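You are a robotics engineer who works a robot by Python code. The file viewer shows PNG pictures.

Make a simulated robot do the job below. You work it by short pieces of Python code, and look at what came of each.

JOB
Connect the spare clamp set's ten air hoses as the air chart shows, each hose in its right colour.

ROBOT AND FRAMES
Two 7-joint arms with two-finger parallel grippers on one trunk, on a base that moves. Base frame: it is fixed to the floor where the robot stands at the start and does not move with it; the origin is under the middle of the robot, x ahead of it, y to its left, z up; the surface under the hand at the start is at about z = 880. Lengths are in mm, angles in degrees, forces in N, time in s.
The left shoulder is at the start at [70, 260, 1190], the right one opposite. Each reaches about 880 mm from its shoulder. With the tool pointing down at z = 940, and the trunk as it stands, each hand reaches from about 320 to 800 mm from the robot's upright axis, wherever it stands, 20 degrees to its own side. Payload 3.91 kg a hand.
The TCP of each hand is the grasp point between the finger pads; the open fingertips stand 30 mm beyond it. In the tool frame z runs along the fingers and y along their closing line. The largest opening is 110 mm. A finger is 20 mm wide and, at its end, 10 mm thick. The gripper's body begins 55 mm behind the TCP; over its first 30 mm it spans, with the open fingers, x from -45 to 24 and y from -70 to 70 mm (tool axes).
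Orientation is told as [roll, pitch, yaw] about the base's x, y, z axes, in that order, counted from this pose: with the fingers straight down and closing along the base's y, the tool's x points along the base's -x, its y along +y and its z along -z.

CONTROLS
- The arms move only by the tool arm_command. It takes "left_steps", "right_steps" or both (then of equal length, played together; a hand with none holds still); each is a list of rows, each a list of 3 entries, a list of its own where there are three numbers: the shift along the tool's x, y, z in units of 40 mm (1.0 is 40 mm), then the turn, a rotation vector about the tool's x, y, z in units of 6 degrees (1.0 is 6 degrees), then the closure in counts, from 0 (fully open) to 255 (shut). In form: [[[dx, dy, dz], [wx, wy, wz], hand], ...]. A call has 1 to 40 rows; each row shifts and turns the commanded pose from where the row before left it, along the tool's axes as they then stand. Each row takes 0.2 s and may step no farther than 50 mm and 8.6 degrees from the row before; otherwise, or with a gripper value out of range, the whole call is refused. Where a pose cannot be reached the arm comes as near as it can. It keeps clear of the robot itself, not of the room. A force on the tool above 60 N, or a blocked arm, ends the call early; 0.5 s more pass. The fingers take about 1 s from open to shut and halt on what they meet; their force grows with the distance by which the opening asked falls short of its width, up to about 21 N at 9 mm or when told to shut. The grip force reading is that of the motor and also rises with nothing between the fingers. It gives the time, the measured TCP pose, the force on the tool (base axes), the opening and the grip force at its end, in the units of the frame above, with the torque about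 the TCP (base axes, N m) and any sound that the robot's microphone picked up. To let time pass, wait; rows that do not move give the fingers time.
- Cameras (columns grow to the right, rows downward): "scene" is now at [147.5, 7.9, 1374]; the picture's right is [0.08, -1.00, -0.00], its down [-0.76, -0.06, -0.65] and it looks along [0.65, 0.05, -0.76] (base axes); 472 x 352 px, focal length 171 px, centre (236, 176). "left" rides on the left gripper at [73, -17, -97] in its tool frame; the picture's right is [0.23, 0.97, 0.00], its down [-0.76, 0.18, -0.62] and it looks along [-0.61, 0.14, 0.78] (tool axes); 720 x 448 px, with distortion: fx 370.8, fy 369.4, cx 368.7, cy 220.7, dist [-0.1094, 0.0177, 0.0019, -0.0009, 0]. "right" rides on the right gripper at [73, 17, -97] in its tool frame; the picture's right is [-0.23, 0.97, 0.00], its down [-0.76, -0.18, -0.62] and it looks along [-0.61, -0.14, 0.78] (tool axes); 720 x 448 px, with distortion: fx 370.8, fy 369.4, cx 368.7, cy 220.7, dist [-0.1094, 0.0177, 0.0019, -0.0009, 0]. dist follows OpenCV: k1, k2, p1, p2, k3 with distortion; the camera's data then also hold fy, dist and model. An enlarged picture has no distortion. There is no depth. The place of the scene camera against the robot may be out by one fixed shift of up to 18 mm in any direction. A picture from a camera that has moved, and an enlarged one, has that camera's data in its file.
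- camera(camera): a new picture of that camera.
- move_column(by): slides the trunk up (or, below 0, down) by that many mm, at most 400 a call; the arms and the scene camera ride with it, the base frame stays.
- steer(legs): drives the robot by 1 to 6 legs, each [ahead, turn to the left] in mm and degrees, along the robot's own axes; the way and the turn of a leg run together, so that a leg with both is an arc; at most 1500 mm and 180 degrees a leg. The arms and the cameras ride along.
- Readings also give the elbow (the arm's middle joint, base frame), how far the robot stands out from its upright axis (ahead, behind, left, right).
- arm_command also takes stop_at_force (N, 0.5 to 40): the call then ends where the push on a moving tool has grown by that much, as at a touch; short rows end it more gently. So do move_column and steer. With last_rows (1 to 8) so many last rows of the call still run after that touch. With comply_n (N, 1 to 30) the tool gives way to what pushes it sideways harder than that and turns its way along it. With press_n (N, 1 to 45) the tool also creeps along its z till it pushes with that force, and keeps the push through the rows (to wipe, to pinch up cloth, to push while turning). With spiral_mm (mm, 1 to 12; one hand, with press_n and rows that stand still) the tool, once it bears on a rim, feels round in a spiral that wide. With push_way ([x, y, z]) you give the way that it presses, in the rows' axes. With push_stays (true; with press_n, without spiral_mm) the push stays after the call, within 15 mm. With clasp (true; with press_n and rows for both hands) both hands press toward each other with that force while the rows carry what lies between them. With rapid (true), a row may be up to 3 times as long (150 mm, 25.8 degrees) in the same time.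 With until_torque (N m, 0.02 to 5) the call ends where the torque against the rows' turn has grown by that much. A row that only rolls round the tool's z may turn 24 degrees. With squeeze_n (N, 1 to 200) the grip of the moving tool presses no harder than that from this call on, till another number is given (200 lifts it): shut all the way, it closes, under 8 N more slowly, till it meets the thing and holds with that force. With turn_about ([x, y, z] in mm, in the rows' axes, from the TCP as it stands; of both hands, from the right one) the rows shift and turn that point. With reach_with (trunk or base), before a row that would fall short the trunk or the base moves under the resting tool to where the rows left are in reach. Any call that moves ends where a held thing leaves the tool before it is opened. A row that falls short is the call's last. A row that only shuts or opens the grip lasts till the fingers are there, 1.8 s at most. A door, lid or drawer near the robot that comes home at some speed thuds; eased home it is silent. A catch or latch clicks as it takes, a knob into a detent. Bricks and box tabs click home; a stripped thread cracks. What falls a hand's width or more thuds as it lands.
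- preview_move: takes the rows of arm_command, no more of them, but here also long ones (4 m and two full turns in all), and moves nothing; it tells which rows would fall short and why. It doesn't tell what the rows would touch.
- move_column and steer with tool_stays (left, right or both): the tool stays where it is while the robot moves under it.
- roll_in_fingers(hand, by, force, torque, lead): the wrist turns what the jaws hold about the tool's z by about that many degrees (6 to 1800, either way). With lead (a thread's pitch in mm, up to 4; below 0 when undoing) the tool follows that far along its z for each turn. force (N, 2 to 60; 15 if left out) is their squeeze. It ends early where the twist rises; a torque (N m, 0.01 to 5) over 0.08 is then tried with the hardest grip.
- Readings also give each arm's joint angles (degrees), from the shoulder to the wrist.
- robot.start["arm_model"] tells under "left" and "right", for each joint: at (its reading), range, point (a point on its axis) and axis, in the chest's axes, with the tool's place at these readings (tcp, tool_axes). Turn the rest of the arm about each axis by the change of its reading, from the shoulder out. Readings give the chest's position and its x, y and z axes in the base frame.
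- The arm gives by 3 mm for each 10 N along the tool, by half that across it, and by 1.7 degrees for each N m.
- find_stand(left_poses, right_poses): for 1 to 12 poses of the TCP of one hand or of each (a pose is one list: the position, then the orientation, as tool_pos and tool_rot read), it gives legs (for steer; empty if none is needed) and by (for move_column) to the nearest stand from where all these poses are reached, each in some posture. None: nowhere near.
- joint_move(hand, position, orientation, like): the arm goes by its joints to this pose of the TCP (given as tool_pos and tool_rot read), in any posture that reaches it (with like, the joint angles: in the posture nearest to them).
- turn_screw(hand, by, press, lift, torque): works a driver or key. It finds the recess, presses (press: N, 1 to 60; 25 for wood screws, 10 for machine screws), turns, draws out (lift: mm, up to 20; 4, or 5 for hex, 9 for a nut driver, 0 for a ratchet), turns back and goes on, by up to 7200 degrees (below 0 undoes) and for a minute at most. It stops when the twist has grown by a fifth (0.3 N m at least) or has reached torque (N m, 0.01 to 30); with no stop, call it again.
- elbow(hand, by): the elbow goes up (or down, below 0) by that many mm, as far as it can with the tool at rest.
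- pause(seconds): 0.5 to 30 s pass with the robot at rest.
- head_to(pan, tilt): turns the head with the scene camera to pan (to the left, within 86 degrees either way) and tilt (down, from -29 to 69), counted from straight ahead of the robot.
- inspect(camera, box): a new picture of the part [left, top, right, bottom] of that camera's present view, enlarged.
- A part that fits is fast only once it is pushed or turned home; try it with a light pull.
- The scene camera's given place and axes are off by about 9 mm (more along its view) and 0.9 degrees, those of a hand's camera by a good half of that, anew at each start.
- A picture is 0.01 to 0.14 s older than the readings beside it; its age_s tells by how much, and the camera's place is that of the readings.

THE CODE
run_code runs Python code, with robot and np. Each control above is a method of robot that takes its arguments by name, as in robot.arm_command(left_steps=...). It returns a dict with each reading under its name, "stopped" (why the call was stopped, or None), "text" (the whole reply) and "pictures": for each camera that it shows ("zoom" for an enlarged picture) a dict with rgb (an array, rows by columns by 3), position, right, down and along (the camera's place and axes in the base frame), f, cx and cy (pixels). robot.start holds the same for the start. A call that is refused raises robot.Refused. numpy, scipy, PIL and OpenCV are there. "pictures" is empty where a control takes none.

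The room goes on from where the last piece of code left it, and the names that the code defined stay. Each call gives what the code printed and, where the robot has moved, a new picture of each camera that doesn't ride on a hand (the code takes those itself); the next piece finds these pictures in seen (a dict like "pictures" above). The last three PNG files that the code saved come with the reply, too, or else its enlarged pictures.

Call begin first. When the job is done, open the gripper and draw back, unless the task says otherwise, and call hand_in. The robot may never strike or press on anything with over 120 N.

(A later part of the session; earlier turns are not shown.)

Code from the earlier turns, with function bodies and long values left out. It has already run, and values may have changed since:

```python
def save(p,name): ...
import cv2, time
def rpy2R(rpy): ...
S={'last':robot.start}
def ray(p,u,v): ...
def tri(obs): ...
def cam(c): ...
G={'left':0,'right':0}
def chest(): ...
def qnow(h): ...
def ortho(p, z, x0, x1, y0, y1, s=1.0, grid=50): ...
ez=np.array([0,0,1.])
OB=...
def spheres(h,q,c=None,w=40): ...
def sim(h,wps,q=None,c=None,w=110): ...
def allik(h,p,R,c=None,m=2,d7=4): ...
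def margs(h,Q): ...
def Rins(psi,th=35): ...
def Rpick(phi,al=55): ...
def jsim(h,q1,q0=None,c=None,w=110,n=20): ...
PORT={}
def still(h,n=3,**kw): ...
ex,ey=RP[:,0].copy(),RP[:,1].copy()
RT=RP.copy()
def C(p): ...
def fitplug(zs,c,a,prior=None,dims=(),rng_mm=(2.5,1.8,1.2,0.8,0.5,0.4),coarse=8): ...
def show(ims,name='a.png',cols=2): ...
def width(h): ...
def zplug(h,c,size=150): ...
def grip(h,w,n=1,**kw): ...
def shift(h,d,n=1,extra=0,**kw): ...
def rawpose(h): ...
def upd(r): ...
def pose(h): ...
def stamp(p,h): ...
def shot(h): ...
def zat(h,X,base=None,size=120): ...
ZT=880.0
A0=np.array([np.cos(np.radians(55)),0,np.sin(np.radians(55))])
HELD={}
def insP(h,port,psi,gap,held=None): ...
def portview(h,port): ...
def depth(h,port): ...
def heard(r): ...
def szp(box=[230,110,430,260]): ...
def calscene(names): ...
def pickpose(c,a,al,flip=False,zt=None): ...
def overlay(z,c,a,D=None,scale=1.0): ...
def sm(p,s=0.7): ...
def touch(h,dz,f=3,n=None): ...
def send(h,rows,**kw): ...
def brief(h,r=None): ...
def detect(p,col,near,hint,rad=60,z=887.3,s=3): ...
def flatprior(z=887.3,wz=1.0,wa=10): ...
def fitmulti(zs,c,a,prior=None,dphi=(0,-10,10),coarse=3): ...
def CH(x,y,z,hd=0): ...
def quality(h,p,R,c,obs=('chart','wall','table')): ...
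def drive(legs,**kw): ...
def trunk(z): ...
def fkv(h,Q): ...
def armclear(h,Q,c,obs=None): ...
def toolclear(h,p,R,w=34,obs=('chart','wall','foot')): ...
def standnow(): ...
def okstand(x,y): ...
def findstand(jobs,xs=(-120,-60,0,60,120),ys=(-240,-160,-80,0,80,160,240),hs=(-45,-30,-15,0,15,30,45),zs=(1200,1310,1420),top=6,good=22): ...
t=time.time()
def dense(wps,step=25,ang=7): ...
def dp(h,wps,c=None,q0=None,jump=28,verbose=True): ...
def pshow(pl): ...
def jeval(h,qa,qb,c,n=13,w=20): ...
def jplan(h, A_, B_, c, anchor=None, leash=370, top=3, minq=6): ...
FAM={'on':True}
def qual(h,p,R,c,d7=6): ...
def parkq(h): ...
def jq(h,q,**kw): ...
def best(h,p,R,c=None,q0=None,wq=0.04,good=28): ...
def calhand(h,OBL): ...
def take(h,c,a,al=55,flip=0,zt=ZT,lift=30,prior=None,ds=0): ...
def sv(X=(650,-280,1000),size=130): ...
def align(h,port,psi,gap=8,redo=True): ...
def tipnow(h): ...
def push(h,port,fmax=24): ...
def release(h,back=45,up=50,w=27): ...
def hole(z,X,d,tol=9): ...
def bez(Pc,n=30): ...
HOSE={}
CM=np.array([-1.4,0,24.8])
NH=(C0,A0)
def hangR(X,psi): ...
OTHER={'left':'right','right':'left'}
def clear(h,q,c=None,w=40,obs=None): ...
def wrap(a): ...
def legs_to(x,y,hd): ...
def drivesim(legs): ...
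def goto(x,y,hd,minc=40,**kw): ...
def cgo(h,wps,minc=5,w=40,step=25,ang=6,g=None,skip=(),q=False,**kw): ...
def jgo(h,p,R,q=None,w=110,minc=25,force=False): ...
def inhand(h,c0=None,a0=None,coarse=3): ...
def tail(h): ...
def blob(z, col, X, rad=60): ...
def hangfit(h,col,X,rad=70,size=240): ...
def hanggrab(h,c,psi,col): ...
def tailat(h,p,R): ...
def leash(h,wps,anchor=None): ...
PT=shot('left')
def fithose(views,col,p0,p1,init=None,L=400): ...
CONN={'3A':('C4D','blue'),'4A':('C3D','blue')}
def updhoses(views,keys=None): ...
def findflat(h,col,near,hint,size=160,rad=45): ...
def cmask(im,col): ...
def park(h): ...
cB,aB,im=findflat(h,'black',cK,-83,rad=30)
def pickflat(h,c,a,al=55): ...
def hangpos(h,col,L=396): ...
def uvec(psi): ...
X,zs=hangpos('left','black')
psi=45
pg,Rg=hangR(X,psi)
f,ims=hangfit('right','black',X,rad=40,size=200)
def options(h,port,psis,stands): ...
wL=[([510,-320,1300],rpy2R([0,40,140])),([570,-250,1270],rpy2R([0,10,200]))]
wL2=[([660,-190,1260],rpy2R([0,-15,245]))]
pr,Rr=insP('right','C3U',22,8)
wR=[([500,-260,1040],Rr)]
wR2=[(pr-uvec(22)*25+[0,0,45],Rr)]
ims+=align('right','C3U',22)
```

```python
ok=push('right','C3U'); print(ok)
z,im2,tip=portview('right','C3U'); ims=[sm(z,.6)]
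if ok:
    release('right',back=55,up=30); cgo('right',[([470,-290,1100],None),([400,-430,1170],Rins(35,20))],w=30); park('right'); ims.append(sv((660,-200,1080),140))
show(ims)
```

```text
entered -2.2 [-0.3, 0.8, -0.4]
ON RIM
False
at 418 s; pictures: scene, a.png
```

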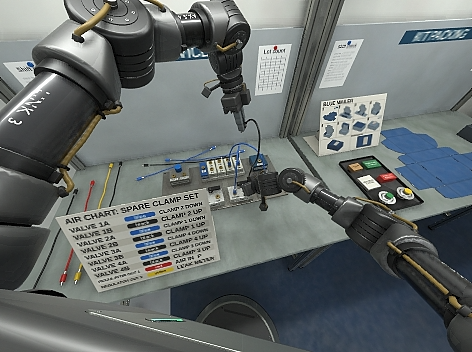

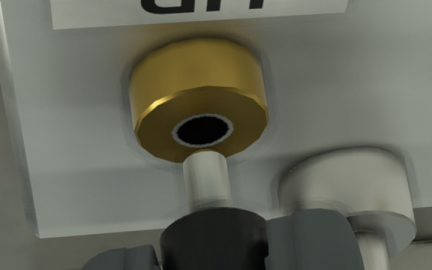

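```python
ims=align('right','C3U',22)
def push(h,port,fmax=24):
    X=S['X']; d=X-tipnow(h); gap=-d[2]; d[2]=0
    if np.linalg.norm(d)>0.3: shift(h,d,extra=1)
    shift(h,[0,0,-(gap-2.5)],n=2,stop_at_force=5)
    r=shift(h,[0,0,-9.5],n=8,stop_at_force=6); dz=(tipnow(h)-X)[2]; print('entered',np.round(tipnow(h)-X,1),r[h+'_wrist_force'],bool(r['stopped']))
    if dz>-3.5:
        p,R=pose(h); r=send(h,[[[0,0,0],[0,0,0],G[h]]]*3,press_n=6,spiral_mm=3,push_way=[float(x) for x in R.T@-ez])
        print('spiral',np.round(tipnow(h)-X,1),r[h+'_wrist_force'],r['text'].split('\n')[-1][:200]); dz=(tipnow(h)-X)[2]
        if dz>-3.5: shift(h,[0,0,6],n=2,extra=1); print('ON RIM'); return False
    snap=bool(heard(r))
    for i in range(12):
        if snap: break
        r=shift(h,[0,0,-1.6],extra=1); F=r[h+'_wrist_force']; snap=bool(heard(r))
        if F[2]>fmax or np.hypot(F[0],F[1])>15: break
    print('snap',snap,np.round(tipnow(h)-X,1),r[h+'_wrist_force'])
    if not snap: shift(h,[0,0,3],extra=1); return False
    r=shift(h,[0,0,-1],extra=1)
    for i in range(10):
        r=shift(h,[0,0,1.5],extra=2); F=r[h+'_wrist_force']
        if F[2]<-4: break
    dz=(tipnow(h)-X)[2]; print('pull',F,'depth',round(dz,1)); shift(h,[0,0,-1.8],extra=1)
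    return F[2]<-4
ok=push('right','C3U'); print(ok)
z,im2,tip=portview('right','C3U'); ims=[ims[1],sm(z,.6)]
if ok:
    release('right',back=55,up=30); cgo('right',[([470,-290,1100],None),([400,-430,1170],Rins(35,20))],w=30); park('right'); ims.append(sv((660,-200,1080),140))
show(ims,cols=3)
```

```text
right t 418.6 pos [ 582.9 -217.2  984. ] rot [-0.1, -36.2, 22.2] F [-0.2, -0.1, 0.5] w 13.7 gf 21.3 
  near {'lever': (17, 'tool'), 'hose': (26, 'tool')}
inhand c [-1.11 -0.28 24.93] angle 54.9 ay 0.003 good [0.85, 0.83, 0.85]
hole True port corr [ 0.08 -2.25 -0.71] tip-port [0.21 2.43 7.39] axis [ 0.02  0.01 -1.  ]
entered [ 1.8  1.4 -4. ] [0.9, 0.0, 4.4] False
   ['heard: snap']
snap True [  1.3   1.6 -11.3] [0.6, -0.3, 9.6]
pull [2.4, 1.1, -4.2] depth -11.4
True
right t 437.1 pos [ 541.9 -236.3 1056.6] rot [0.2, -36.4, 22.0] F [-0.1, 0.3, -0.5] w 27.6 gf 0.1 
right t 440.0 pos [ 401.3 -429.3 1170.5] rot [0.0, -20.1, 35.3] F [0.8, 0.5, 0.3] w 27.6 gf 0.0 
right t 444.2 pos [ 300.5 -821.2 1252.1] rot [3.1, 44.7, 173.0] F [0.0, 0.4, -0.1] w 27.6 gf 0.2 
 q [ 59.9  91.7 -54.   99.8 -51.1   0.  -90.4]
at 444 s; pictures: scene, a.png
```

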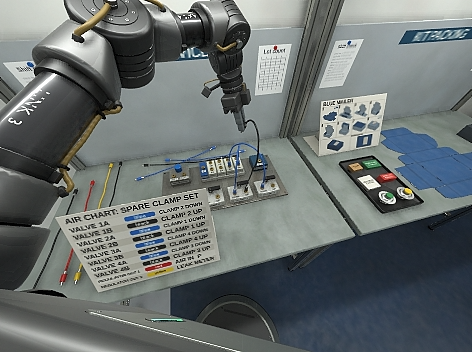

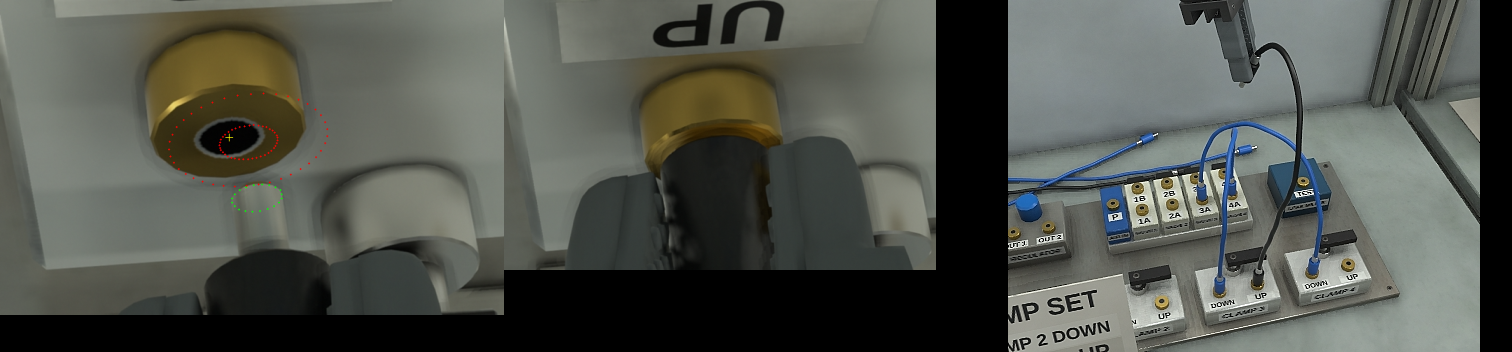

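```python
drive([[85,0],[0,-24]],tool_stays='left'); h='left'; brief(h); print(qnow(h),standnow())
upd(robot.head_to(pan=25,tilt=52))
psi=-115; pl_,Rl=insP(h,'4B',psi,8); u=uvec(psi)
w2=[(pl_-u*30+[0,0,215],Rl),(pl_-u*25+[0,0,45],Rl)]; print(leash(h,w2,PORT['C3U']+ez*34),sim(h,w2+[(pl_,Rl)],w=15))
cgo(h,w2[:1],w=15,step=15); ims=[sv((720,-190,1060),140)]
cgo(h,w2[1:],w=15,step=15,stop_at_force=6); 
ims+=align(h,'4B',psi); ims.append(sv((720,-190,1020),120)); show(ims)
```

```text
base [79.6, -99.8, -41.9] 
left t 453.4 pos [ 662.2 -189.  1259.5] rot [0.0, -15.0, -115.4] F [0.8, -0.2, -0.7] w 13.5 gf 21.0 
[111.8  55.3 -99.1 112.9 -78.5  18.7  76.9] [  83.1  -105.   1408.    -41.79]
(233, 336) (0.1, array([  74.03,   51.66, -103.86,   58.99,  -42.08,   37.55,   34.09]), {'chart': (152, 'upper'), 'foot': (277, 'tool'), 'wall': (56, 'wrist'), 'table': (103, 'tool'), 'dev': (43, 'tool'), 'lever': (140, 'tool'), 'knob': (147, 'tool'), 'arm': (390, 'upper'), 'hose': (23, 'tool')})
left t 457.6 pos [ 819.7 -146.7 1216.9] rot [0.2, -37.5, -115.1] F [0.7, -0.2, -0.1] w 13.5 gf 20.3 
left t 464.9 pos [ 817.4 -148.3 1046.3] rot [-0.5, -37.8, -114.8] F [0.5, -0.3, 0.7] w 13.5 gf 21.0 
  near {'hose': (33, 'tool')}
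left t 467.3 pos [ 811.2 -173.2 1002.2] rot [0.0, -37.7, -115.0] F [-0.2, -0.7, -0.1] w 13.5 gf 21.5 
  near {'hose': (24, 'tool')}
inhand c [-4.96 -0.17 26.21] angle 52.2 ay -0.0 good [0.82, 0.86, 0.85]
hole True port corr [ 3.   -1.17  0.16] tip-port [-0.21 -0.12  8.27] axis [ 0.  0. -1.]
at 467 s; pictures: scene, a.png
```

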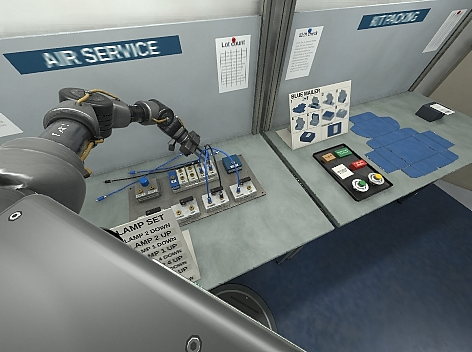

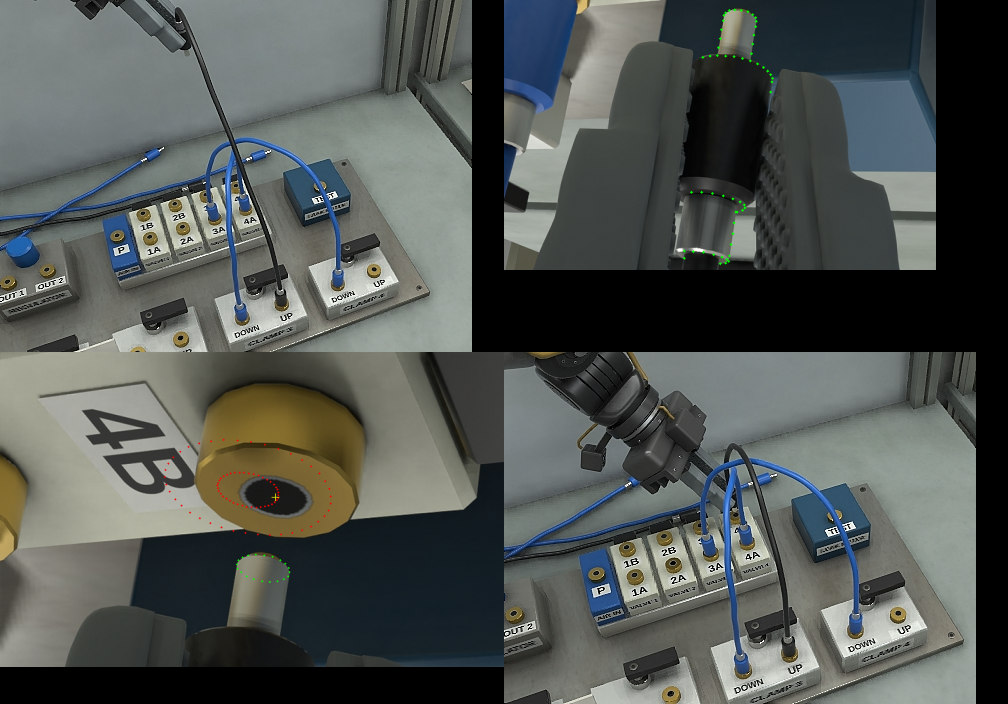

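```python
print(rawpose(h)[0],pose(h)[0])
ok=push(h,'4B'); print(ok)
z,im2,tip=portview(h,'4B'); ims=[sm(z,.6)]
if ok:
    release(h,back=45,up=80); ims.append(sv((720,-190,1020),120))
show(ims,cols=3)
```

```text
[ 810.2 -174.2 1001.3] [ 811.17 -173.24 1002.18]
entered [-0.4  0.1 -5. ] [1.5, -0.3, 3.1] False
   ['heard: snap']
snap True [ -1.5  -0.7 -11.8] [3.0, 0.3, 9.2]
pull [1.3, -0.3, -4.7] depth -13.2
True
left t 485.4 pos [ 826.6 -137.3 1113.2] rot [0.4, -37.7, -115.1] F [0.1, -0.3, 0.1] w 27.6 gf 0.0
at 485 s; pictures: scene, a.png
```

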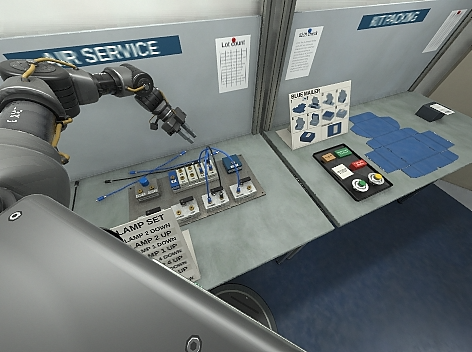

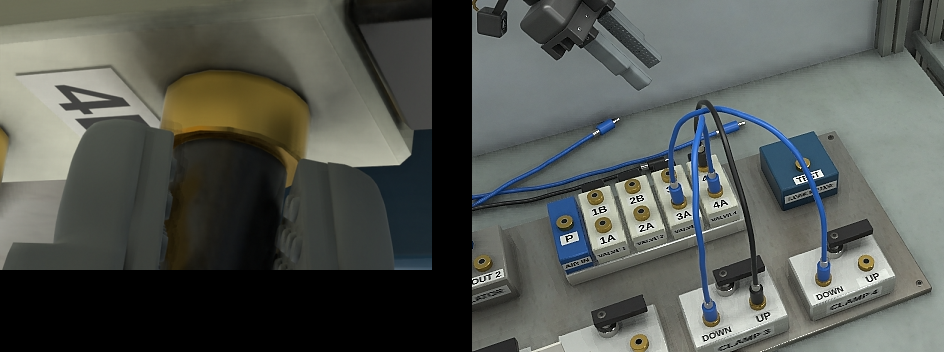

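```python
cgo('left',[([800,-80,1250],Rins(-115,25))],w=30)
jgo('left',[800,-60,1270],Rpick(-30,35),w=30); grip('left',110); still('left',1)
PT=shot('left'); zs=zat('scene',np.array([700,-200,1010.]),shot('scene'),size=120)
CONN['4B']=('C3U','black'); ims=updhoses([PT,zs]); show(ims)
STANDS=[(x,y,z,hd) for x in (0,60,120) for y in (-240,-160,-80,0,80,160,240) for hd in (-60,-45,-30,-15,0,15,30,45,60) for z in (1300,1415) if okstand(x,y)]
def hoseclear(h,q,c,extra=()):
    X,r,nm=spheres(h,q,c,28); Y=np.vstack(list(HOSE.values())+list(extra)); return (np.linalg.norm(X[:,None]-Y[None],axis=-1)-r[:,None]-3).min()
def arch(a,b,L=400):
    p0,p1=PORT[a]+ez*34,PORT[b]+ez*34; d=p1-p0; up=ez*np.sqrt(max(L*L-d@d,0))*0.5
    return bez([p0,p0+up*.7,p0+d*.5+up*1.3,p1+up*.7,p1])
def scanport(h,port,psis,extra=()):
    out=[]
    for psi in psis:
        p,R=insP(h,port,psi,-12,NH); tc=toolclear(h,p,R); b=(-99,)
        if tc>5:
          for st in STANDS:
            c=CH(*st); Q,s=qual(h,p,R,c,12)
            if len(Q) and min(s.max(),30)>b[0]-3:
                q=Q[s.argmax()]; hc=hoseclear(h,q,c,extra); sc=min(s.max(),30)+min(hc,20)*0.3
                if sc>b[0]: b=(sc,round(s.max()),round(hc),st)
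        out.append(f'{psi}:'+(f'q{b[1]} h{b[2]} {b[3]}' if len(b)>1 else '--'))
    print(h,port,' | '.join(out))
t=time.time()
ex1=[arch('3B','C4U')]
scanport('right','C1D',(60,75,90,105,120),ex1); scanport('right','C1U',(60,75,90,105),ex1); scanport('right','2A',(-90,-60,-30,0),ex1); scanport('right','2B',(-90,-75,-60),ex1)
scanport('right','C2D',(45,60,75),ex1); scanport('right','C2U',(30,45,60),ex1); scanport('left','C1D',(-120,-90,-60),ex1);print(time.time()-t)
```

```text
left t 487.5 pos [ 800.3  -79.3 1248.9] rot [0.0, -25.4, -114.7] F [-0.3, 0.4, -0.3] w 27.6 gf 0.1 
Traceback (most recent call last):
  File "code89", line 3, in <module>
    jgo('left',[800,-60,1270],Rpick(-30,35),w=30); grip('left',110); still('left',1)
    ~~~^^^^^^^^^^^^^^^^^^^^^^^^^^^^^^^^^^^^^^^^^^
  File "code65", line 14, in jgo
    if q is None: raise Exception('no ik')
                  ^^^^^^^^^^^^^^^^^^^^^^^^
Exception: no ik
at 488 s; pictures: scene
```

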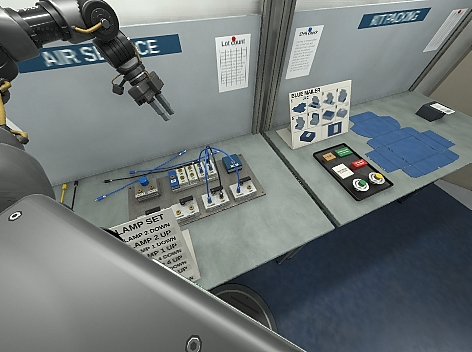

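```python
def look(h,X,zt=1270,phis=(-90,-60,-30,0,30,60,90),als=(35,45),go=True):
    b=None
    for phi in phis:
        for al in als:
            R=Rpick(phi,al); p=np.array([X[0],X[1],zt])+uvec(phi)*(20 if al>40 else -20); Q,s=qual(h,p,R,chest())
            if len(Q):
                i=(np.minimum(s,25)-0.04*np.linalg.norm(Q-qnow(h),axis=1)).argmax(); sc=min(s[i],25)-0.04*np.linalg.norm(Q[i]-qnow(h))
                if (b is None or sc>b[0]) and min(v[0] for v in jsim(h,Q[i]).values())>30: b=(sc,p,R,Q[i])
    if b is None: raise Exception('no view')
    grip(h,110); jgo(h,b[1],b[2],q=b[3]); still(h,1); return shot(h)
PT=look('left',[740,-150]); zs=zat('scene',np.array([700,-200,1010.]),shot('scene'),size=120)
CONN['4B']=('C3U','black'); ims=updhoses([PT,zs]); show(ims)
STANDS=[(x,y,z,hd) for x in (0,60,120) for y in (-240,-160,-80,0,80,160,240) for hd in (-60,-45,-30,-15,0,15,30,45,60) for z in (1300,1415) if okstand(x,y)]
def hoseclear(h,q,c,extra=()):
    X,r,nm=spheres(h,q,c,28); Y=np.vstack(list(HOSE.values())+list(extra)); return (np.linalg.norm(X[:,None]-Y[None],axis=-1)-r[:,None]-3).min()
def arch(a,b,L=400):
    p0,p1=PORT[a]+ez*34,PORT[b]+ez*34; d=p1-p0; up=ez*np.sqrt(max(L*L-d@d,0))*0.5
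    return bez([p0,p0+up*.7,p0+d*.5+up*1.3,p1+up*.7,p1])
def scanport(h,port,psis,extra=()):
    out=[]
    for psi in psis:
        p,R=insP(h,port,psi,-12,NH); tc=toolclear(h,p,R); b=(-99,)
        if tc>5:
          for st in STANDS:
            c=CH(*st); Q,s=qual(h,p,R,c,12)
            if len(Q) and min(s.max(),30)>b[0]-3:
                q=Q[s.argmax()]; hc=hoseclear(h,q,c,extra); sc=min(s.max(),30)+min(hc,20)*0.3
                if sc>b[0]: b=(sc,round(s.max()),round(hc),st)
        out.append(f'{psi}:'+(f'q{b[1]} h{b[2]} {b[3]}' if len(b)>1 else '--'))
    print(h,port,' | '.join(out))
t=time.time()
ex1=[arch('3B','C4U')]
scanport('right','C1D',(60,75,90,105,120),ex1); scanport('right','C1U',(60,75,90,105),ex1); scanport('right','2A',(-90,-60,-30,0),ex1); scanport('right','2B',(-90,-75,-60),ex1)
scanport('right','C2D',(45,60,75),ex1); scanport('right','C2U',(30,45,60),ex1); scanport('left','C1D',(-120,-90,-60),ex1);print(time.time()-t)
```

```text
left t 491.9 pos [ 740.5 -169.7 1270.1] rot [0.3, 45.0, 90.2] F [-0.2, -0.4, -0.3] w 109.8 gf 0.0 
 q [ 81.6  75.5 -68.6 109.6 -58.7  12.2 -98.7]
3A 12 apex [ 680. -250. 1121.]
4A 24 apex [ 660. -182. 1134.]
4B 43 apex [ 688. -206. 1128.]
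right C1D 60:q-15 h78 (0, -240, 1300, 15) | 75:q2 h55 (0, -240, 1300, 15) | 90:q21 h38 (0, -240, 1300, 30) | 105:q34 h59 (0, -240, 1300, 30) | 120:q28 h72 (0, -240, 1300, 30)
right C1U 60:q-14 h88 (0, -240, 1300, 15) | 75:q4 h61 (0, -240, 1300, 15) | 90:q24 h36 (0, -240, 1300, 30) | 105:q39 h34 (0, -240, 1300, 30)
right 2A -90:q20 h48 (0, 240, 1415, 60) | -60:q26 h42 (60, 240, 1300, 60) | -30:q28 h31 (0, -240, 1415, 30) | 0:q32 h10 (0, -160, 1415, 15)
right 2B -90:q17 h48 (0, 240, 1415, 60) | -75:q26 h47 (0, 240, 1415, 60) | -60:q26 h41 (0, 160, 1415, 15)
right C2D 45:q4 h31 (0, -240, 1300, 0) | 60:q23 h24 (0, -240, 1300, 15) | 75:q34 h17 (0, -240, 1300, 15)
right C2U 30:q21 h1 (0, 80, 1415, 0) | 45:q39 h-12 (60, -240, 1415, 30) | 60:q33 h-16 (120, 80, 1415, -30)
left C1D -120:q39 h253 (0, -240, 1300, -45) | -90:q28 h265 (0, -160, 1300, -30) | -60:q-4 h258 (0, 80, 1300, -60)
10.121111631393433
at 492 s; pictures: scene, a.png
```

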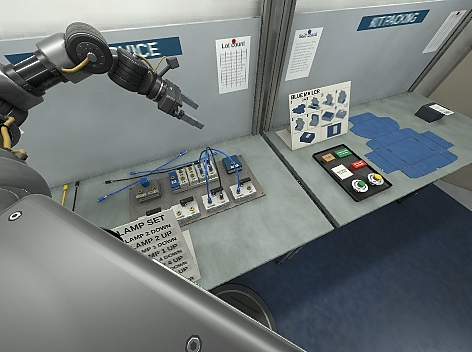

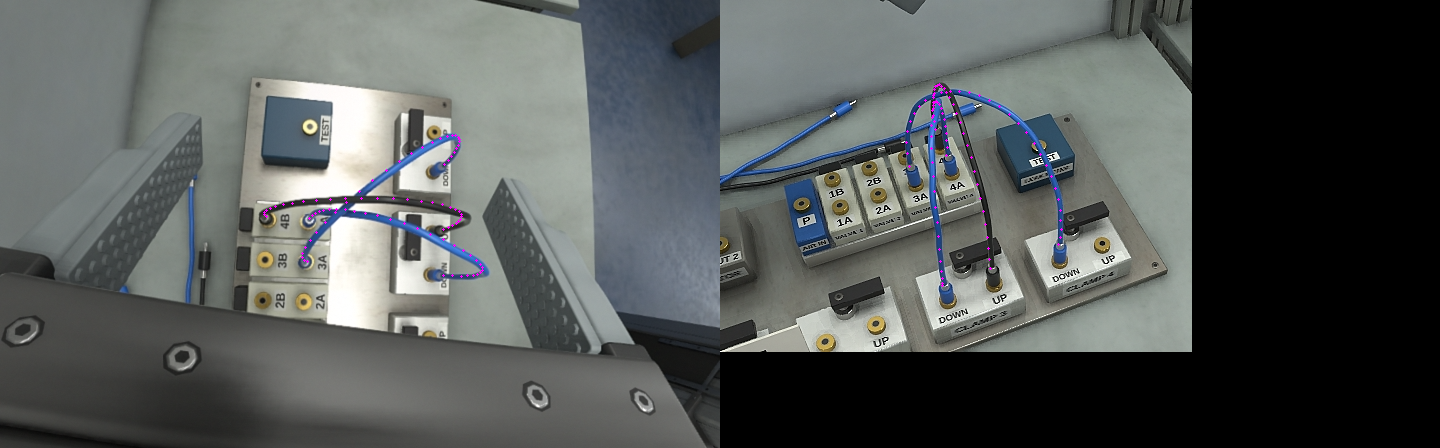

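```python
OB['wall']=(np.array([982,0,1200.])+ex*50,RT,np.array([50,2000,1000.]))
OB['postL']=(np.array([915,680,1400.]),RT,np.array([35,30,700.]))
OB['postR']=(np.array([1050,-570,1400.]),RT,np.array([35,60,700.]))
pk=pickpose(np.array([735,618,887.3]),uvec(7),55,0,ZT)
pk2=pickpose(np.array([905,452,887.3]),uvec(7),55,0,ZT)
hs=(-30,-15,0,15,30,45)
o=findstand([('left',[pk]),('left',[(pk[0]+ez*150,pk[1])])],hs=hs,top=5,good=28); print()
o=findstand([('left',[pk2]),('left',[(pk2[0]+ez*150,pk2[1])])],hs=hs,top=5,good=28)
for p_ in ([520,50,230],[560,100,230],[600,0,230]):
    for phi,al in ((-30,70),(-30,85),(-60,70),(-60,85),(0,85)):
        Q,s=qual('left',np.array(p_)+[-500,0,1415],Rpick(phi,al),CH(-500,0,1415)); print(p_,phi,al,s.max(initial=-1).round(),np.round(Q[s.argmax()]) if len(Q) else '')
```

```text
26.9 (60, -80, 1310, -15) [49. 52.]
26.7 (120, -80, 1200, -15) [46. 40.]
26.7 (120, -80, 1310, -15) [46. 45.]
26.4 (60, -80, 1200, 0) [55. 48.]
26.4 (60, -80, 1310, 0) [37. 60.]

27.2 (120, -80, 1310, -30) [35. 46.]
26.6 (60, 0, 1420, -30) [32. 68.]
26.5 (120, 0, 1310, -30) [36. 48.]
26.5 (120, 0, 1420, -30) [55. 50.]
26.1 (120, 0, 1420, -15) [41. 67.]
[520, 50, 230] -30 70 17.0 [ 153.   26. -104.  112.  -48.   -6.  -20.]
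[520, 50, 230] -30 85 24.0 [144.  30. -95. 120. -52. -29. -20.]
[520, 50, 230] -60 70 34.0 [125.  36. -73. 103. -50.  11. -56.]
[520, 50, 230] -60 85 32.0 [121.  41. -78. 112. -31.  -3. -56.]
[520, 50, 230] 0 85 3.0 [ 167.    1. -118.  115.  -67.  -19.   22.]
[560, 100, 230] -30 70 24.0 [ 146.   33. -100.  107.  -50.   -5.  -32.]
[560, 100, 230] -30 85 25.0 [ 145.   36. -106.  117.  -38.  -24.  -32.]
[560, 100, 230] -60 70 41.0 [129.  40. -85.  97. -41.  19. -62.]
[560, 100, 230] -60 85 40.0 [107.  42. -59. 104. -43.   4. -68.]
[560, 100, 230] 0 85 8.0 [ 154.   13. -109.  113.  -76.  -28.   10.]
[600, 0, 230] -30 70 29.0 [141.  17. -98.  93. -51.  -8. -32.]
[600, 0, 230] -30 85 33.0 [128.  22. -84. 102. -51. -32. -38.]
[600, 0, 230] -60 70 43.0 [127.  25. -86.  85. -39.  15. -62.]
[600, 0, 230] -60 85 50.0 [113.  29. -72.  94. -33.  -1. -68.]
[600, 0, 230] 0 85 14.0 [ 156.   -5. -120.   95.  -64.  -21.   10.]
at 492 s; pictures: none, as the robot has not moved
```

```python
for st in [(110,0,1415,-15),(110,0,1415,0),(110,60,1415,-10)]:
    print(st,[qual('left',*x,CH(*st))[1].max(initial=-1).round() for x in (pk,(pk[0]+ez*200,pk[1]),pk2,(pk2[0]+ez*200,pk2[1]))])
def toshoulder(h,rel,R):
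    cp,cR=chest(); return cp+cR@np.array(rel,float),cR@R
def high(h,force=False):
    sg=1 if h=='left' else -1; p,R=toshoulder(h,[540,260*sg,-40],Rpick(-40*sg,50)); jgo(h,p,R,w=width(h),force=force)
high('left'); goto(110,0,-10)
PL1=look('left',[720,480],zt=1230); save(PL1,'b.png')
ortho(C(PL1),887,450,1000,150,750,s=1.0).save('a.png')
```

```text
(110, 0, 1415, -15) [np.float64(55.0), np.float64(50.0), np.float64(37.0), np.float64(63.0)]
(110, 0, 1415, 0) [np.float64(49.0), np.float64(59.0), np.float64(-1.0), np.float64(62.0)]
(110, 60, 1415, -10) [np.float64(55.0), np.float64(44.0), np.float64(41.0), np.float64(62.0)]
left t 494.3 pos [ 658.2 -271.  1371.5] rot [0.2, 50.0, 98.2] F [0.4, -0.5, -0.7] w 109.8 gf 0.0 
 q [117.5  62.4 -96.2 123.8 -52.1  -0.5 -62.2]
[[0.0, -63.0], [-110.0, 0.0], [0.0, 95.0]] {}
base [107.8, -2.1, -10.6] 
[ 108.9    -1.6  1410.9   -10.36]
left t 505.3 pos [ 737.8  470.9 1228.7] rot [-0.1, 45.4, 149.8] F [-0.1, -0.4, 0.5] w 109.8 gf 0.0 
 q [ 83.1  87.3 -80.1  96.6 -48.3   7.4 -97.4]
at 506 s; pictures: scene, b.png, a.png
```

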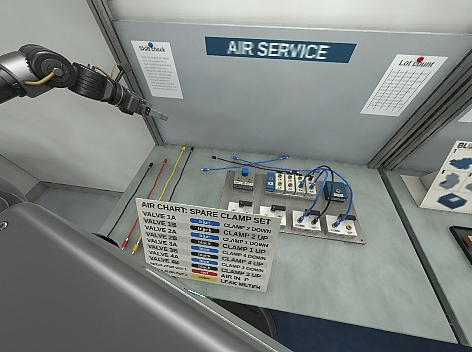

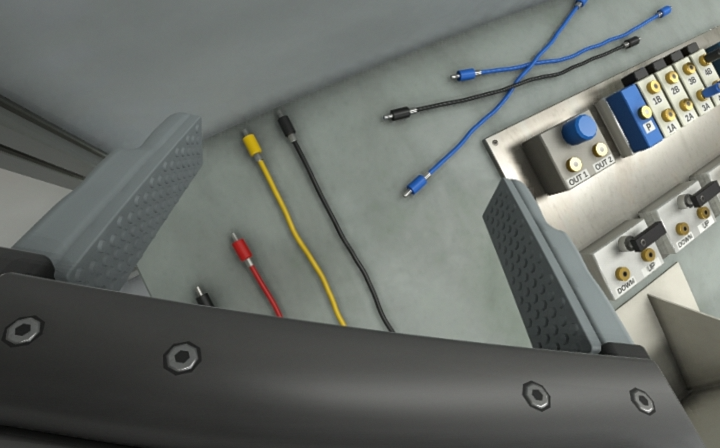

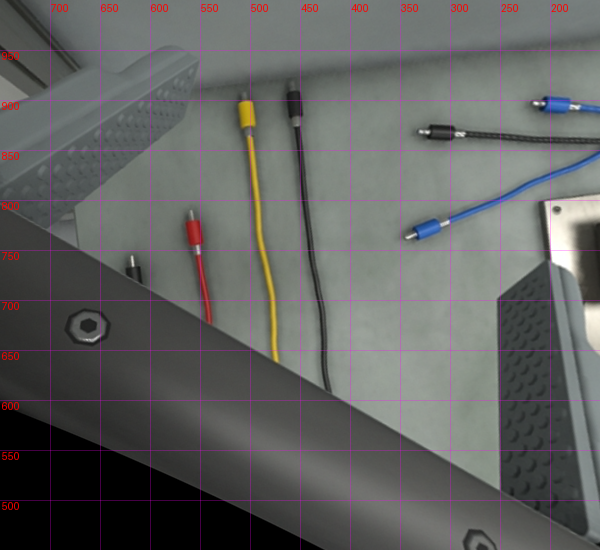

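```python
OB['wall']=(np.array([977,0,1200.])+ex*50,RT,np.array([50,2000,1000.]))
h='left'; pk=pickpose(np.array([722,616,887.3]),uvec(7),55,0,ZT); p,R=pk
grip(h,34); jgo(h,p+[0,0,170],R,w=34); cgo(h,[(p+[0,0,90],R)])
cB,aB,im=findflat(h,'black',[722,616],7,rad=30); p,R=pickpose(cB,aB,55,0,ZT)
wH=[([660,590,1100],Rpick(5,55)),([620,560,1380],Rpick(-15,65)),([640,480,1640],Rpick(-35,75)),([680,50,1640],Rpick(-65,75))]
print(sim(h,[(p,R)]+wH,w=20)); pshow(dp(h,[pose(h),(p,R)]+wH,q0=qnow(h)))
show([im,sv((620,520,980),150)])
```

```text
Traceback (most recent call last):
  File "code93", line 4, in <module>
    grip(h,34); jgo(h,p+[0,0,170],R,w=34); cgo(h,[(p+[0,0,90],R)])
                ~~~^^^^^^^^^^^^^^^^^^^^^^
  File "code65", line 14, in jgo
    if q is None: raise Exception('no ik')
                  ^^^^^^^^^^^^^^^^^^^^^^^^
Exception: no ik
at 507 s; pictures: scene
```

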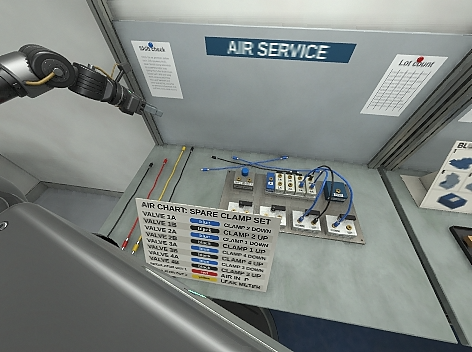

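```python
print(chest())
for dz in (0,90,170,200,260):
    Q=allik(h,p+[0,0,dz],R); print(dz,np.round(Q[::max(1,len(Q)//7)]).astype(int).tolist())
```

```text
(array([ 109.8,    1. , 1405.8]), array([[ 0.98,  0.18,  0.  ],
       [-0.18,  0.98,  0.  ],
       [-0.  ,  0.  ,  1.  ]]))
0 [[5, 29, 46, 59, -39, -21, -170], [-5, 48, 4, 63, -15, -5, -130], [12, 66, -59, 63, 15, -5, -90], [64, 33, 143, 59, 39, -56, 10], [57, 21, 126, 63, 15, -66, 50], [47, 15, 116, 63, -15, -66, 90], [32, 15, 99, 59, -39, -56, 130], [14, 22, 66, 57, -44, -33, 170]]
90 [[13, 23, 64, 75, -55, -43, -170], [-11, 47, 24, 79, -31, -19, -130], [-2, 77, -37, 81, 7, -12, -90], [76, 31, 129, 74, 58, -58, -2], [63, 18, 110, 78, 40, -74, 38], [55, 12, 107, 81, 5, -78, 78], [47, 11, 105, 79, -32, -76, 118], [32, 15, 91, 75, -56, -64, 158]]
170 [[31, 21, 83, 82, -78, -67, -170], [-11, 50, 34, 89, -44, -26, -122], [104, 46, 141, 87, 57, -36, -34], [67, 21, 96, 82, 77, -76, 14], [56, 12, 88, 89, 39, -86, 62], [53, 10, 98, 91, -18, -87, 110], [46, 16, 101, 85, -67, -83, 158]]
200 [[23, 27, 71, 85, -82, -58, -150], [-19, 59, 31, 93, -39, -23, -110], [105, 41, 132, 89, 63, -38, -30], [54, 15, 78, 89, 62, -90, 50], [53, 10, 87, 94, 13, -90, 90], [54, 12, 100, 92, -40, -90, 130], [90, 94, -123, 95, -2, -16, -82], [-63, 128, -37, 91, 49, -28, -42]]
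260 [[11, 42, 54, 91, -80, -44, -122], [161, 69, 143, 99, 16, -16, -62], [108, 34, 119, 93, 72, -39, -26], [49, 14, 70, 98, 36, -97, 86], [56, 12, 89, 99, -22, -97, 122], [65, 19, 108, 92, -79, -102, 158], [22, 100, -56, 99, -4, -15, -74], [-55, 135, -48, 96, 54, -27, -38]]
at 507 s; pictures: none, as the robot has not moved
```

```python
def qual(h,p,R,c,d7=6):
    Q=allik(h,p,R,c,d7=d7)
    if FAM['on'] and len(Q): Q=Q[(Q[:,2]<-15)&(Q[:,5]>-75)&(Q[:,0]>-5)]
    if len(Q)==0: return Q,np.zeros(0)
    return Q,np.minimum(np.minimum(margs(h,Q),armclear(h,Q,c)/1.5),12+np.abs(Q[:,1]-90))
goto(110,0,8)
jgo(h,p+[0,0,170],R,w=34); cgo(h,[(p+[0,0,90],R)])
cB,aB,im=findflat(h,'black',[722,616],7,rad=30); p,R=pickpose(cB,aB,55,0,ZT)
wH=[([660,590,1100],Rpick(5,55)),([620,560,1380],Rpick(-15,65)),([640,480,1640],Rpick(-35,75)),([660,180,1640],Rpick(-52,75))]
print(sim(h,[(p,R)]+wH,w=20)); pshow(dp(h,[pose(h),(p,R)]+wH,q0=qnow(h)))
show([im,sv((620,520,980),150)])
```

```text
[[0.0, 18.0]] {}
base [106.6, -4.1, 7.9] 
[ 109.2    -1.5  1406.6     7.88]
left t 509.8 pos [ 704.3  613.8 1076.3] rot [0.1, 55.1, -172.7] F [-0.1, -1.4, 0.0] w 34.7 gf 0.1 
 q [ 59.8  63.6 -81.1  80.  -13.2 -16.  -90.6]
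left t 511.2 pos [703.8 613.8 994.8] rot [0.1, 55.0, -173.3] F [0.1, 0.7, 0.1] w 34.7 gf 0.1 
plug [720.57 615.14 887.3 ] 7.0 0.69
(0.0, array([109.66,  36.23, -52.92,  94.68, -60.87,   9.02, -72.35]), {'chart': (142, 'fore'), 'foot': (197, 'tool'), 'wall': (178, 'tool'), 'table': (9, 'tool'), 'dev': (373, 'tool'), 'lever': (404, 'tool'), 'knob': (421, 'tool'), 'postL': (164, 'tool'), 'postR': (753, 'tool'), 'arm': (390, 'upper'), 'hose': (595, 'tool')})
cost 42 min q 18.6 n 50 [ 52.  57. -83.  69.  -4. -10. -94.] [122.  41. -77.  97. -42.  15. -65.]
at 511 s; pictures: scene, a.png
```

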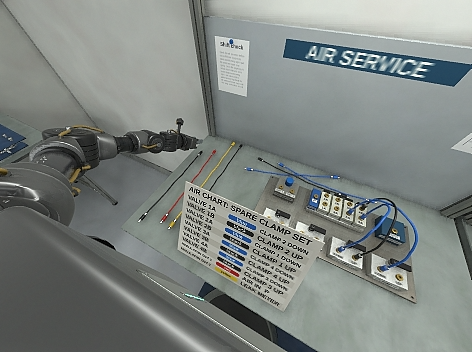

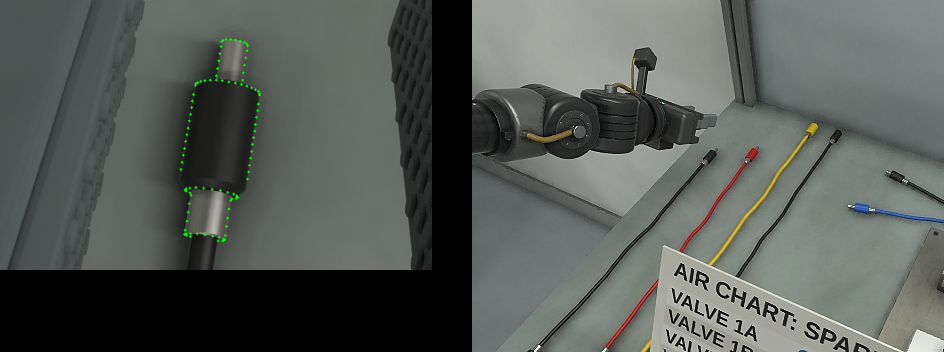

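```python
ims=pickflat(h,cB,aB)
cgo(h,wH[:3],w=15,step=20)
upd(robot.head_to(pan=35,tilt=25)); ims.append(sm(cam('scene'),.8))
show(ims,cols=3)
```

```text
left t 514.3 pos [704.8 613.3 931.8] rot [0.1, 55.0, -172.8] F [0.0, -0.2, -0.4] w 34.7 gf 0.0 
[721.59 615.39 887.23] 6.9 0.65
 touch False [702.7 612.4 904.8] plan z 905.7
left t 517.7 pos [702.1 611.5 906.2] rot [-0.4, 55.1, -173.5] F [-0.2, -1.1, 1.7] w 13.8 gf 21.0 
inhand c [-4.25 -0.54 24.81] angle 55.0 ay 0.016 good [0.8, 0.72, 0.79]
left t 527.1 pos [ 640.2  481.  1642. ] rot [-0.3, 75.1, 144.7] F [0.3, 0.0, -0.1] w 13.8 gf 21.1
at 528 s; pictures: scene, a.png
```

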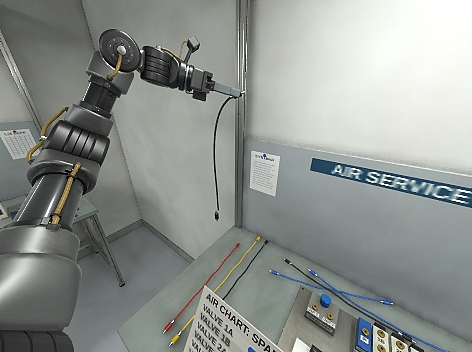

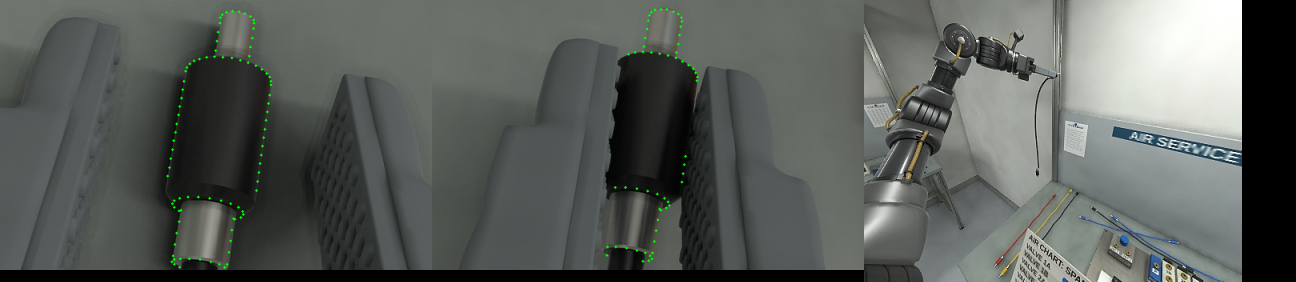

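```python
HELD['right']=(CM,A0)
sts=[(109,0,1410,hd) for hd in (-15,-25,-35,-45,-55)]
options('right','C4U',(30,45,60,75,90),sts); options('left','3B',(-125,-115,-100),sts)
c=CH(0,0,1410)
for Lp in ([560,-50,230],[560,-120,230],[620,-120,230]):
    R=Rpick(-60,75); ql=qual('left',np.array(Lp)+[0,0,1410],R,c)[1].max(initial=-1); B=np.array(Lp)+[0,0,1410]-uvec(-60)*80-ez*410
    print(Lp,round(ql),B,[round(qual('right',*hangR(B,psi),c)[1].max(initial=-1)) for psi in (30,45,60,75,90)])
```

```text
[109, 0, 1410, -15] 30:q49/37 h29 c262 w392 | 45:q48/37 h35 c276 w380 | 60:q46/42 h41 c291 w364 | 75:q41/34 h46 c307 w349 | 90:q36/33 h51 c323 w336
[109, 0, 1410, -25] 30:q50/41 h29 c262 w392 | 45:q48/43 h35 c276 w380 | 60:q41/38 h41 c291 w364 | 75:q39/38 h46 c307 w349 | 90:q27/31 h51 c323 w336
[109, 0, 1410, -35] 30:q38/41 h29 c262 w392 | 45:q35/39 h35 c276 w380 | 60:q28/35 h41 c291 w364 | 75:q18/27 h46 c307 w349 | 90:--
[109, 0, 1410, -45] 30:q22/26 h29 c262 w392 | 45:q16/23 h35 c276 w380 | 60:q7/16 h41 c291 w364 | 75:-- | 90:--
[109, 0, 1410, -55] 30:-- | 45:-- | 60:-- | 75:-- | 90:--
[109, 0, 1410, -15] -125:-- | -115:-- | -100:q18/30 h22 c101 w108
[109, 0, 1410, -25] -125:-- | -115:q24/34 h28 c126 w80 | -100:q41/38 h22 c133 w108
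[109, 0, 1410, -35] -125:q33/33 h32 c141 w62 | -115:q39/36 h28 c150 w79 | -100:q44/42 h22 c142 w108
[109, 0, 1410, -45] -125:q38/31 h32 c156 w62 | -115:q43/33 h28 c155 w80 | -100:q45/39 h22 c157 w108
[109, 0, 1410, -55] -125:q38/29 h32 c167 w62 | -115:q35/27 h28 c151 w79 | -100:q35/26 h22 c138 w103
[560, -50, 230] 45 [ 520.     19.28 1230.  ] [-1, 24, 28, 35, 36]
[560, -120, 230] 37 [ 520.    -50.72 1230.  ] [6, 21, 24, 31, 31]
[620, -120, 230] 33 [ 580.    -50.72 1230.  ] [18, 32, 38, 41, 37]
at 528 s; pictures: none, as the robot has not moved
```

```python
def hanglook(h,col,psi,L=398,off=75,pan=0):
    o=OTHER[h]; t=tail(o); p,R=pose(o); a=R@HELD[o][1]; ah=a*[1,1,0]/np.linalg.norm(a[:2]); X=t-ez*L-ah*off
    sc=shot('scene'); zs=zat('scene',X,sc,size=70); b=blob(zs,col,X,rad=50) if zs else None
    if b is not None:
        oo,d=ray(C(zs),*b); Y=oo+d*(X[2]-oo[2])/d[2]; print('guess',X,'seen',Y)
        if np.linalg.norm(Y-X)<50: X=Y
    else: print('no blob in scene',X)
    pg,Rg=hangR(X,psi); grip(h,70)
    jgo(h,pg-uvec(psi)*110+ez*15,Rg,w=70); upd(robot.pause(seconds=1.5))
    return hangfit2(h,col,X)
def hangfit2(h,col,X,rad=45):
    z=zplug(h,X,size=260); zs=zat('scene',X,shot('scene'),size=70); cands=[X]
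    b2=blob(z,col,X,rad); b1=blob(zs,col,X,rad) if zs else None
    if b2 is not None:
        o,d=ray(C(z),*b2); cands.append(o+d*((X-o)@d))
        if b1 is not None:
            Y,e=tri([(C(zs),*b1),(C(z),*b2)]); cands.append(Y)
    fs=[fitplug([z],Y,-ez,coarse=co,prior=lambda c,a:a[:2]*8) for Y in cands for co in (4,14)]; f=max(fs,key=lambda f:f[3])
    z=zplug(h,f[0],size=170); f=max([fitplug([z],f[0],f[1],coarse=co,prior=lambda c,a:a[:2]*5) for co in (0,4)],key=lambda f:f[3]); print('fit',f[0],f[1],round(f[3],2))
    return f,[overlay(z,*f[:3],.6)]+([sm(zs,.7)] if zs else [])
cgo('left',[toshoulder('left',[560,200,230],Rpick(-55,75)),toshoulder('left',[620,-100,230],Rpick(-60,75))],w=15,step=20)
goto(109,0,-30); upd(robot.head_to(pan=0,tilt=40)); upd(robot.pause(seconds=2))
f,ims=hanglook('right','black',45); show(ims)
```

```text
left t 537.3 pos [ 737.7  -14.5 1636.6] rot [0.4, 75.1, 128.0] F [0.0, -0.3, -0.7] w 13.8 gf 21.1 
[[0.0, -38.0]] {}
base [109.0, -3.3, -30.0] 
[ 108.5    -1.2  1406.2   -29.97]
guess [ 598.96 -325.86 1218.56] seen [ 594.89 -339.93 1218.56]
right t 548.5 pos [ 507. -428. 1252.] rot [0.1, -35.1, 44.8] F [0.6, -0.8, -0.3] w 69.8 gf 0.1 
 q [ 107.2   43.3 -104.5  105.6  -48.3   17.1   85.5]
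fit [ 620.8  -336.97 1212.24] [ 0.13  0.09 -0.99] 0.15
at 551 s; pictures: scene, a.png
```

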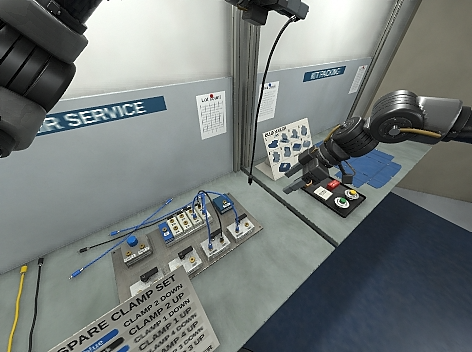

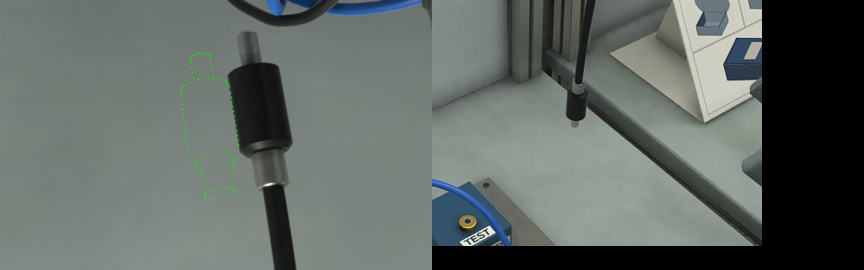

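```python
X=np.array([600,-325,1218.]); 
for i in range(4):
    z=zplug('right',X,size=260); print(blob(z,'black',X,45)); upd(robot.pause(seconds=0.7 if i else 5))
f,ims=hangfit2('right','black',X); show(ims)
```

```text
(np.float64(325.4936153232243), np.float64(206.5585262037776))
(np.float64(324.4351963382318), np.float64(202.75608287159721))
(np.float64(324.3745762711864), np.float64(202.42542372881357))
(np.float64(323.94096445438726), np.float64(201.78212776534923))
fit [ 602.29 -332.63 1213.83] [-0.   -0.02 -1.  ] 0.92
at 558 s; pictures: scene, a.png
```

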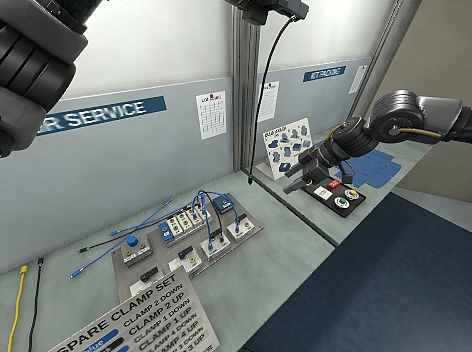

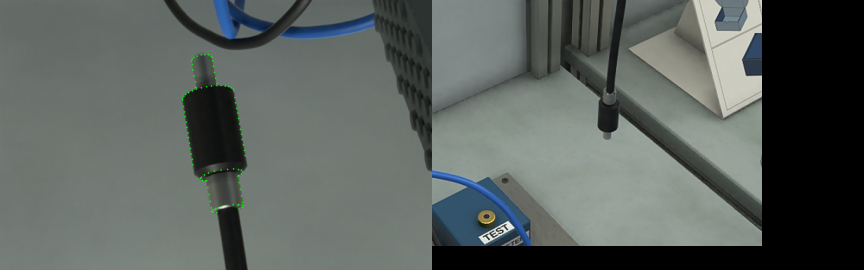

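```python
ims=hanggrab('right',f[0],45,'black')[1:]
wL=[([660,-300,1520],rpy2R([0,50,120])),([680,-260,1450],rpy2R([0,15,170]))]; wL2=[([700,-240,1280],rpy2R([0,-15,235]))]
psi=60; pr,Rr=insP('right','C4U',psi,8); wR=[([560,-410,1130],Rr)]; wR2=[(pr-uvec(psi)*25+[0,0,50],Rr)]
print(leash('left',wL),sim('left',wL+wL2,w=15)); print(sim('right',wR+wR2,w=15))
cgo('left',wL,w=15,step=20)
print(leash('right',wR)); assert leash('right',wR)[1]<385; cgo('right',wR,w=15,step=20)
print(leash('left',wL2)); cgo('left',wL2,w=15,step=20)
upd(robot.head_to(pan=5,tilt=50))
print(leash('right',wR2)); assert leash('right',wR2)[1]<375; cgo('right',wR2,w=15,step=15); ims.append(sv((650,-300,1100),170))
ims+=align('right','C4U',psi); show(ims,cols=2)
```

```text
fit [ 598.65 -332.13 1215.89] [ 0.   -0.01 -1.  ] 0.89
 fit [ 599.69 -332.87 1214.85] [ 0.01 -0.01 -1.  ] 0.92
right t 563.7 pos [ 588.6 -343.3 1235.6] rot [0.0, -34.8, 45.4] F [0.2, 0.5, -0.3] w 13.7 gf 20.8 
inhand c [-2.01 -0.37 25.84] angle 54.4 ay 0.001 good [0.85, 0.83, 0.85]
(225, 386) (0.1, array([ 107.91,    8.42, -101.9 ,   58.93,  -79.75,   30.3 ,   48.39]), {'chart': (222, 'upper'), 'foot': (430, 'tool'), 'wall': (219, 'wrist'), 'table': (379, 'tool'), 'dev': (319, 'tool'), 'lever': (293, 'tool'), 'knob': (425, 'tool'), 'postL': (564, 'upper'), 'postR': (341, 'tool'), 'arm': (125, 'tool'), 'hose': (130, 'tool')})
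(0.0, array([  84.45,   21.47, -114.41,   72.64,  -32.91,   22.84,   59.9 ]), {'chart': (293, 'tool'), 'foot': (333, 'tool'), 'wall': (381, 'tool'), 'table': (136, 'tool'), 'dev': (76, 'tool'), 'lever': (56, 'tool'), 'knob': (479, 'tool'), 'postL': (1024, 'tool'), 'postR': (373, 'tool'), 'arm': (173, 'wrist'), 'hose': (67, 'tool')})
left t 568.6 pos [ 679.6 -260.2 1448.9] rot [0.1, 15.2, 169.9] F [-0.5, 0.8, -0.3] w 13.8 gf 21.4 
(224, 349)
right t 570.6 pos [ 559.3 -410.9 1130.7] rot [0.0, -35.7, 60.1] F [-0.4, -0.5, 0.6] w 13.7 gf 20.9 
(236, 349)
left t 573.7 pos [ 699.5 -238.8 1281. ] rot [-0.3, -15.4, -124.8] F [-0.7, -0.3, 0.2] w 13.8 gf 20.7 
(238, 280)
right t 577.0 pos [ 592.9 -379.  1033.9] rot [-0.1, -35.8, 60.1] F [-1.4, -0.3, 0.5] w 13.7 gf 21.1 
right t 579.6 pos [ 606.3 -358.4  986.2] rot [-0.1, -35.7, 60.1] F [-0.6, 0.7, -0.2] w 13.7 gf 21.2 
  near {'lever': (8, 'tool')}
inhand c [-0.71  0.02 23.07] angle 55.1 ay -0.001 good [0.71, 0.71, 0.71]
hole True port corr [ 2.12 -1.32  0.38] tip-port [-2.36 -0.52  9.81] axis [ 0.01  0.01 -1.  ]
at 580 s; pictures: scene, a.png
```

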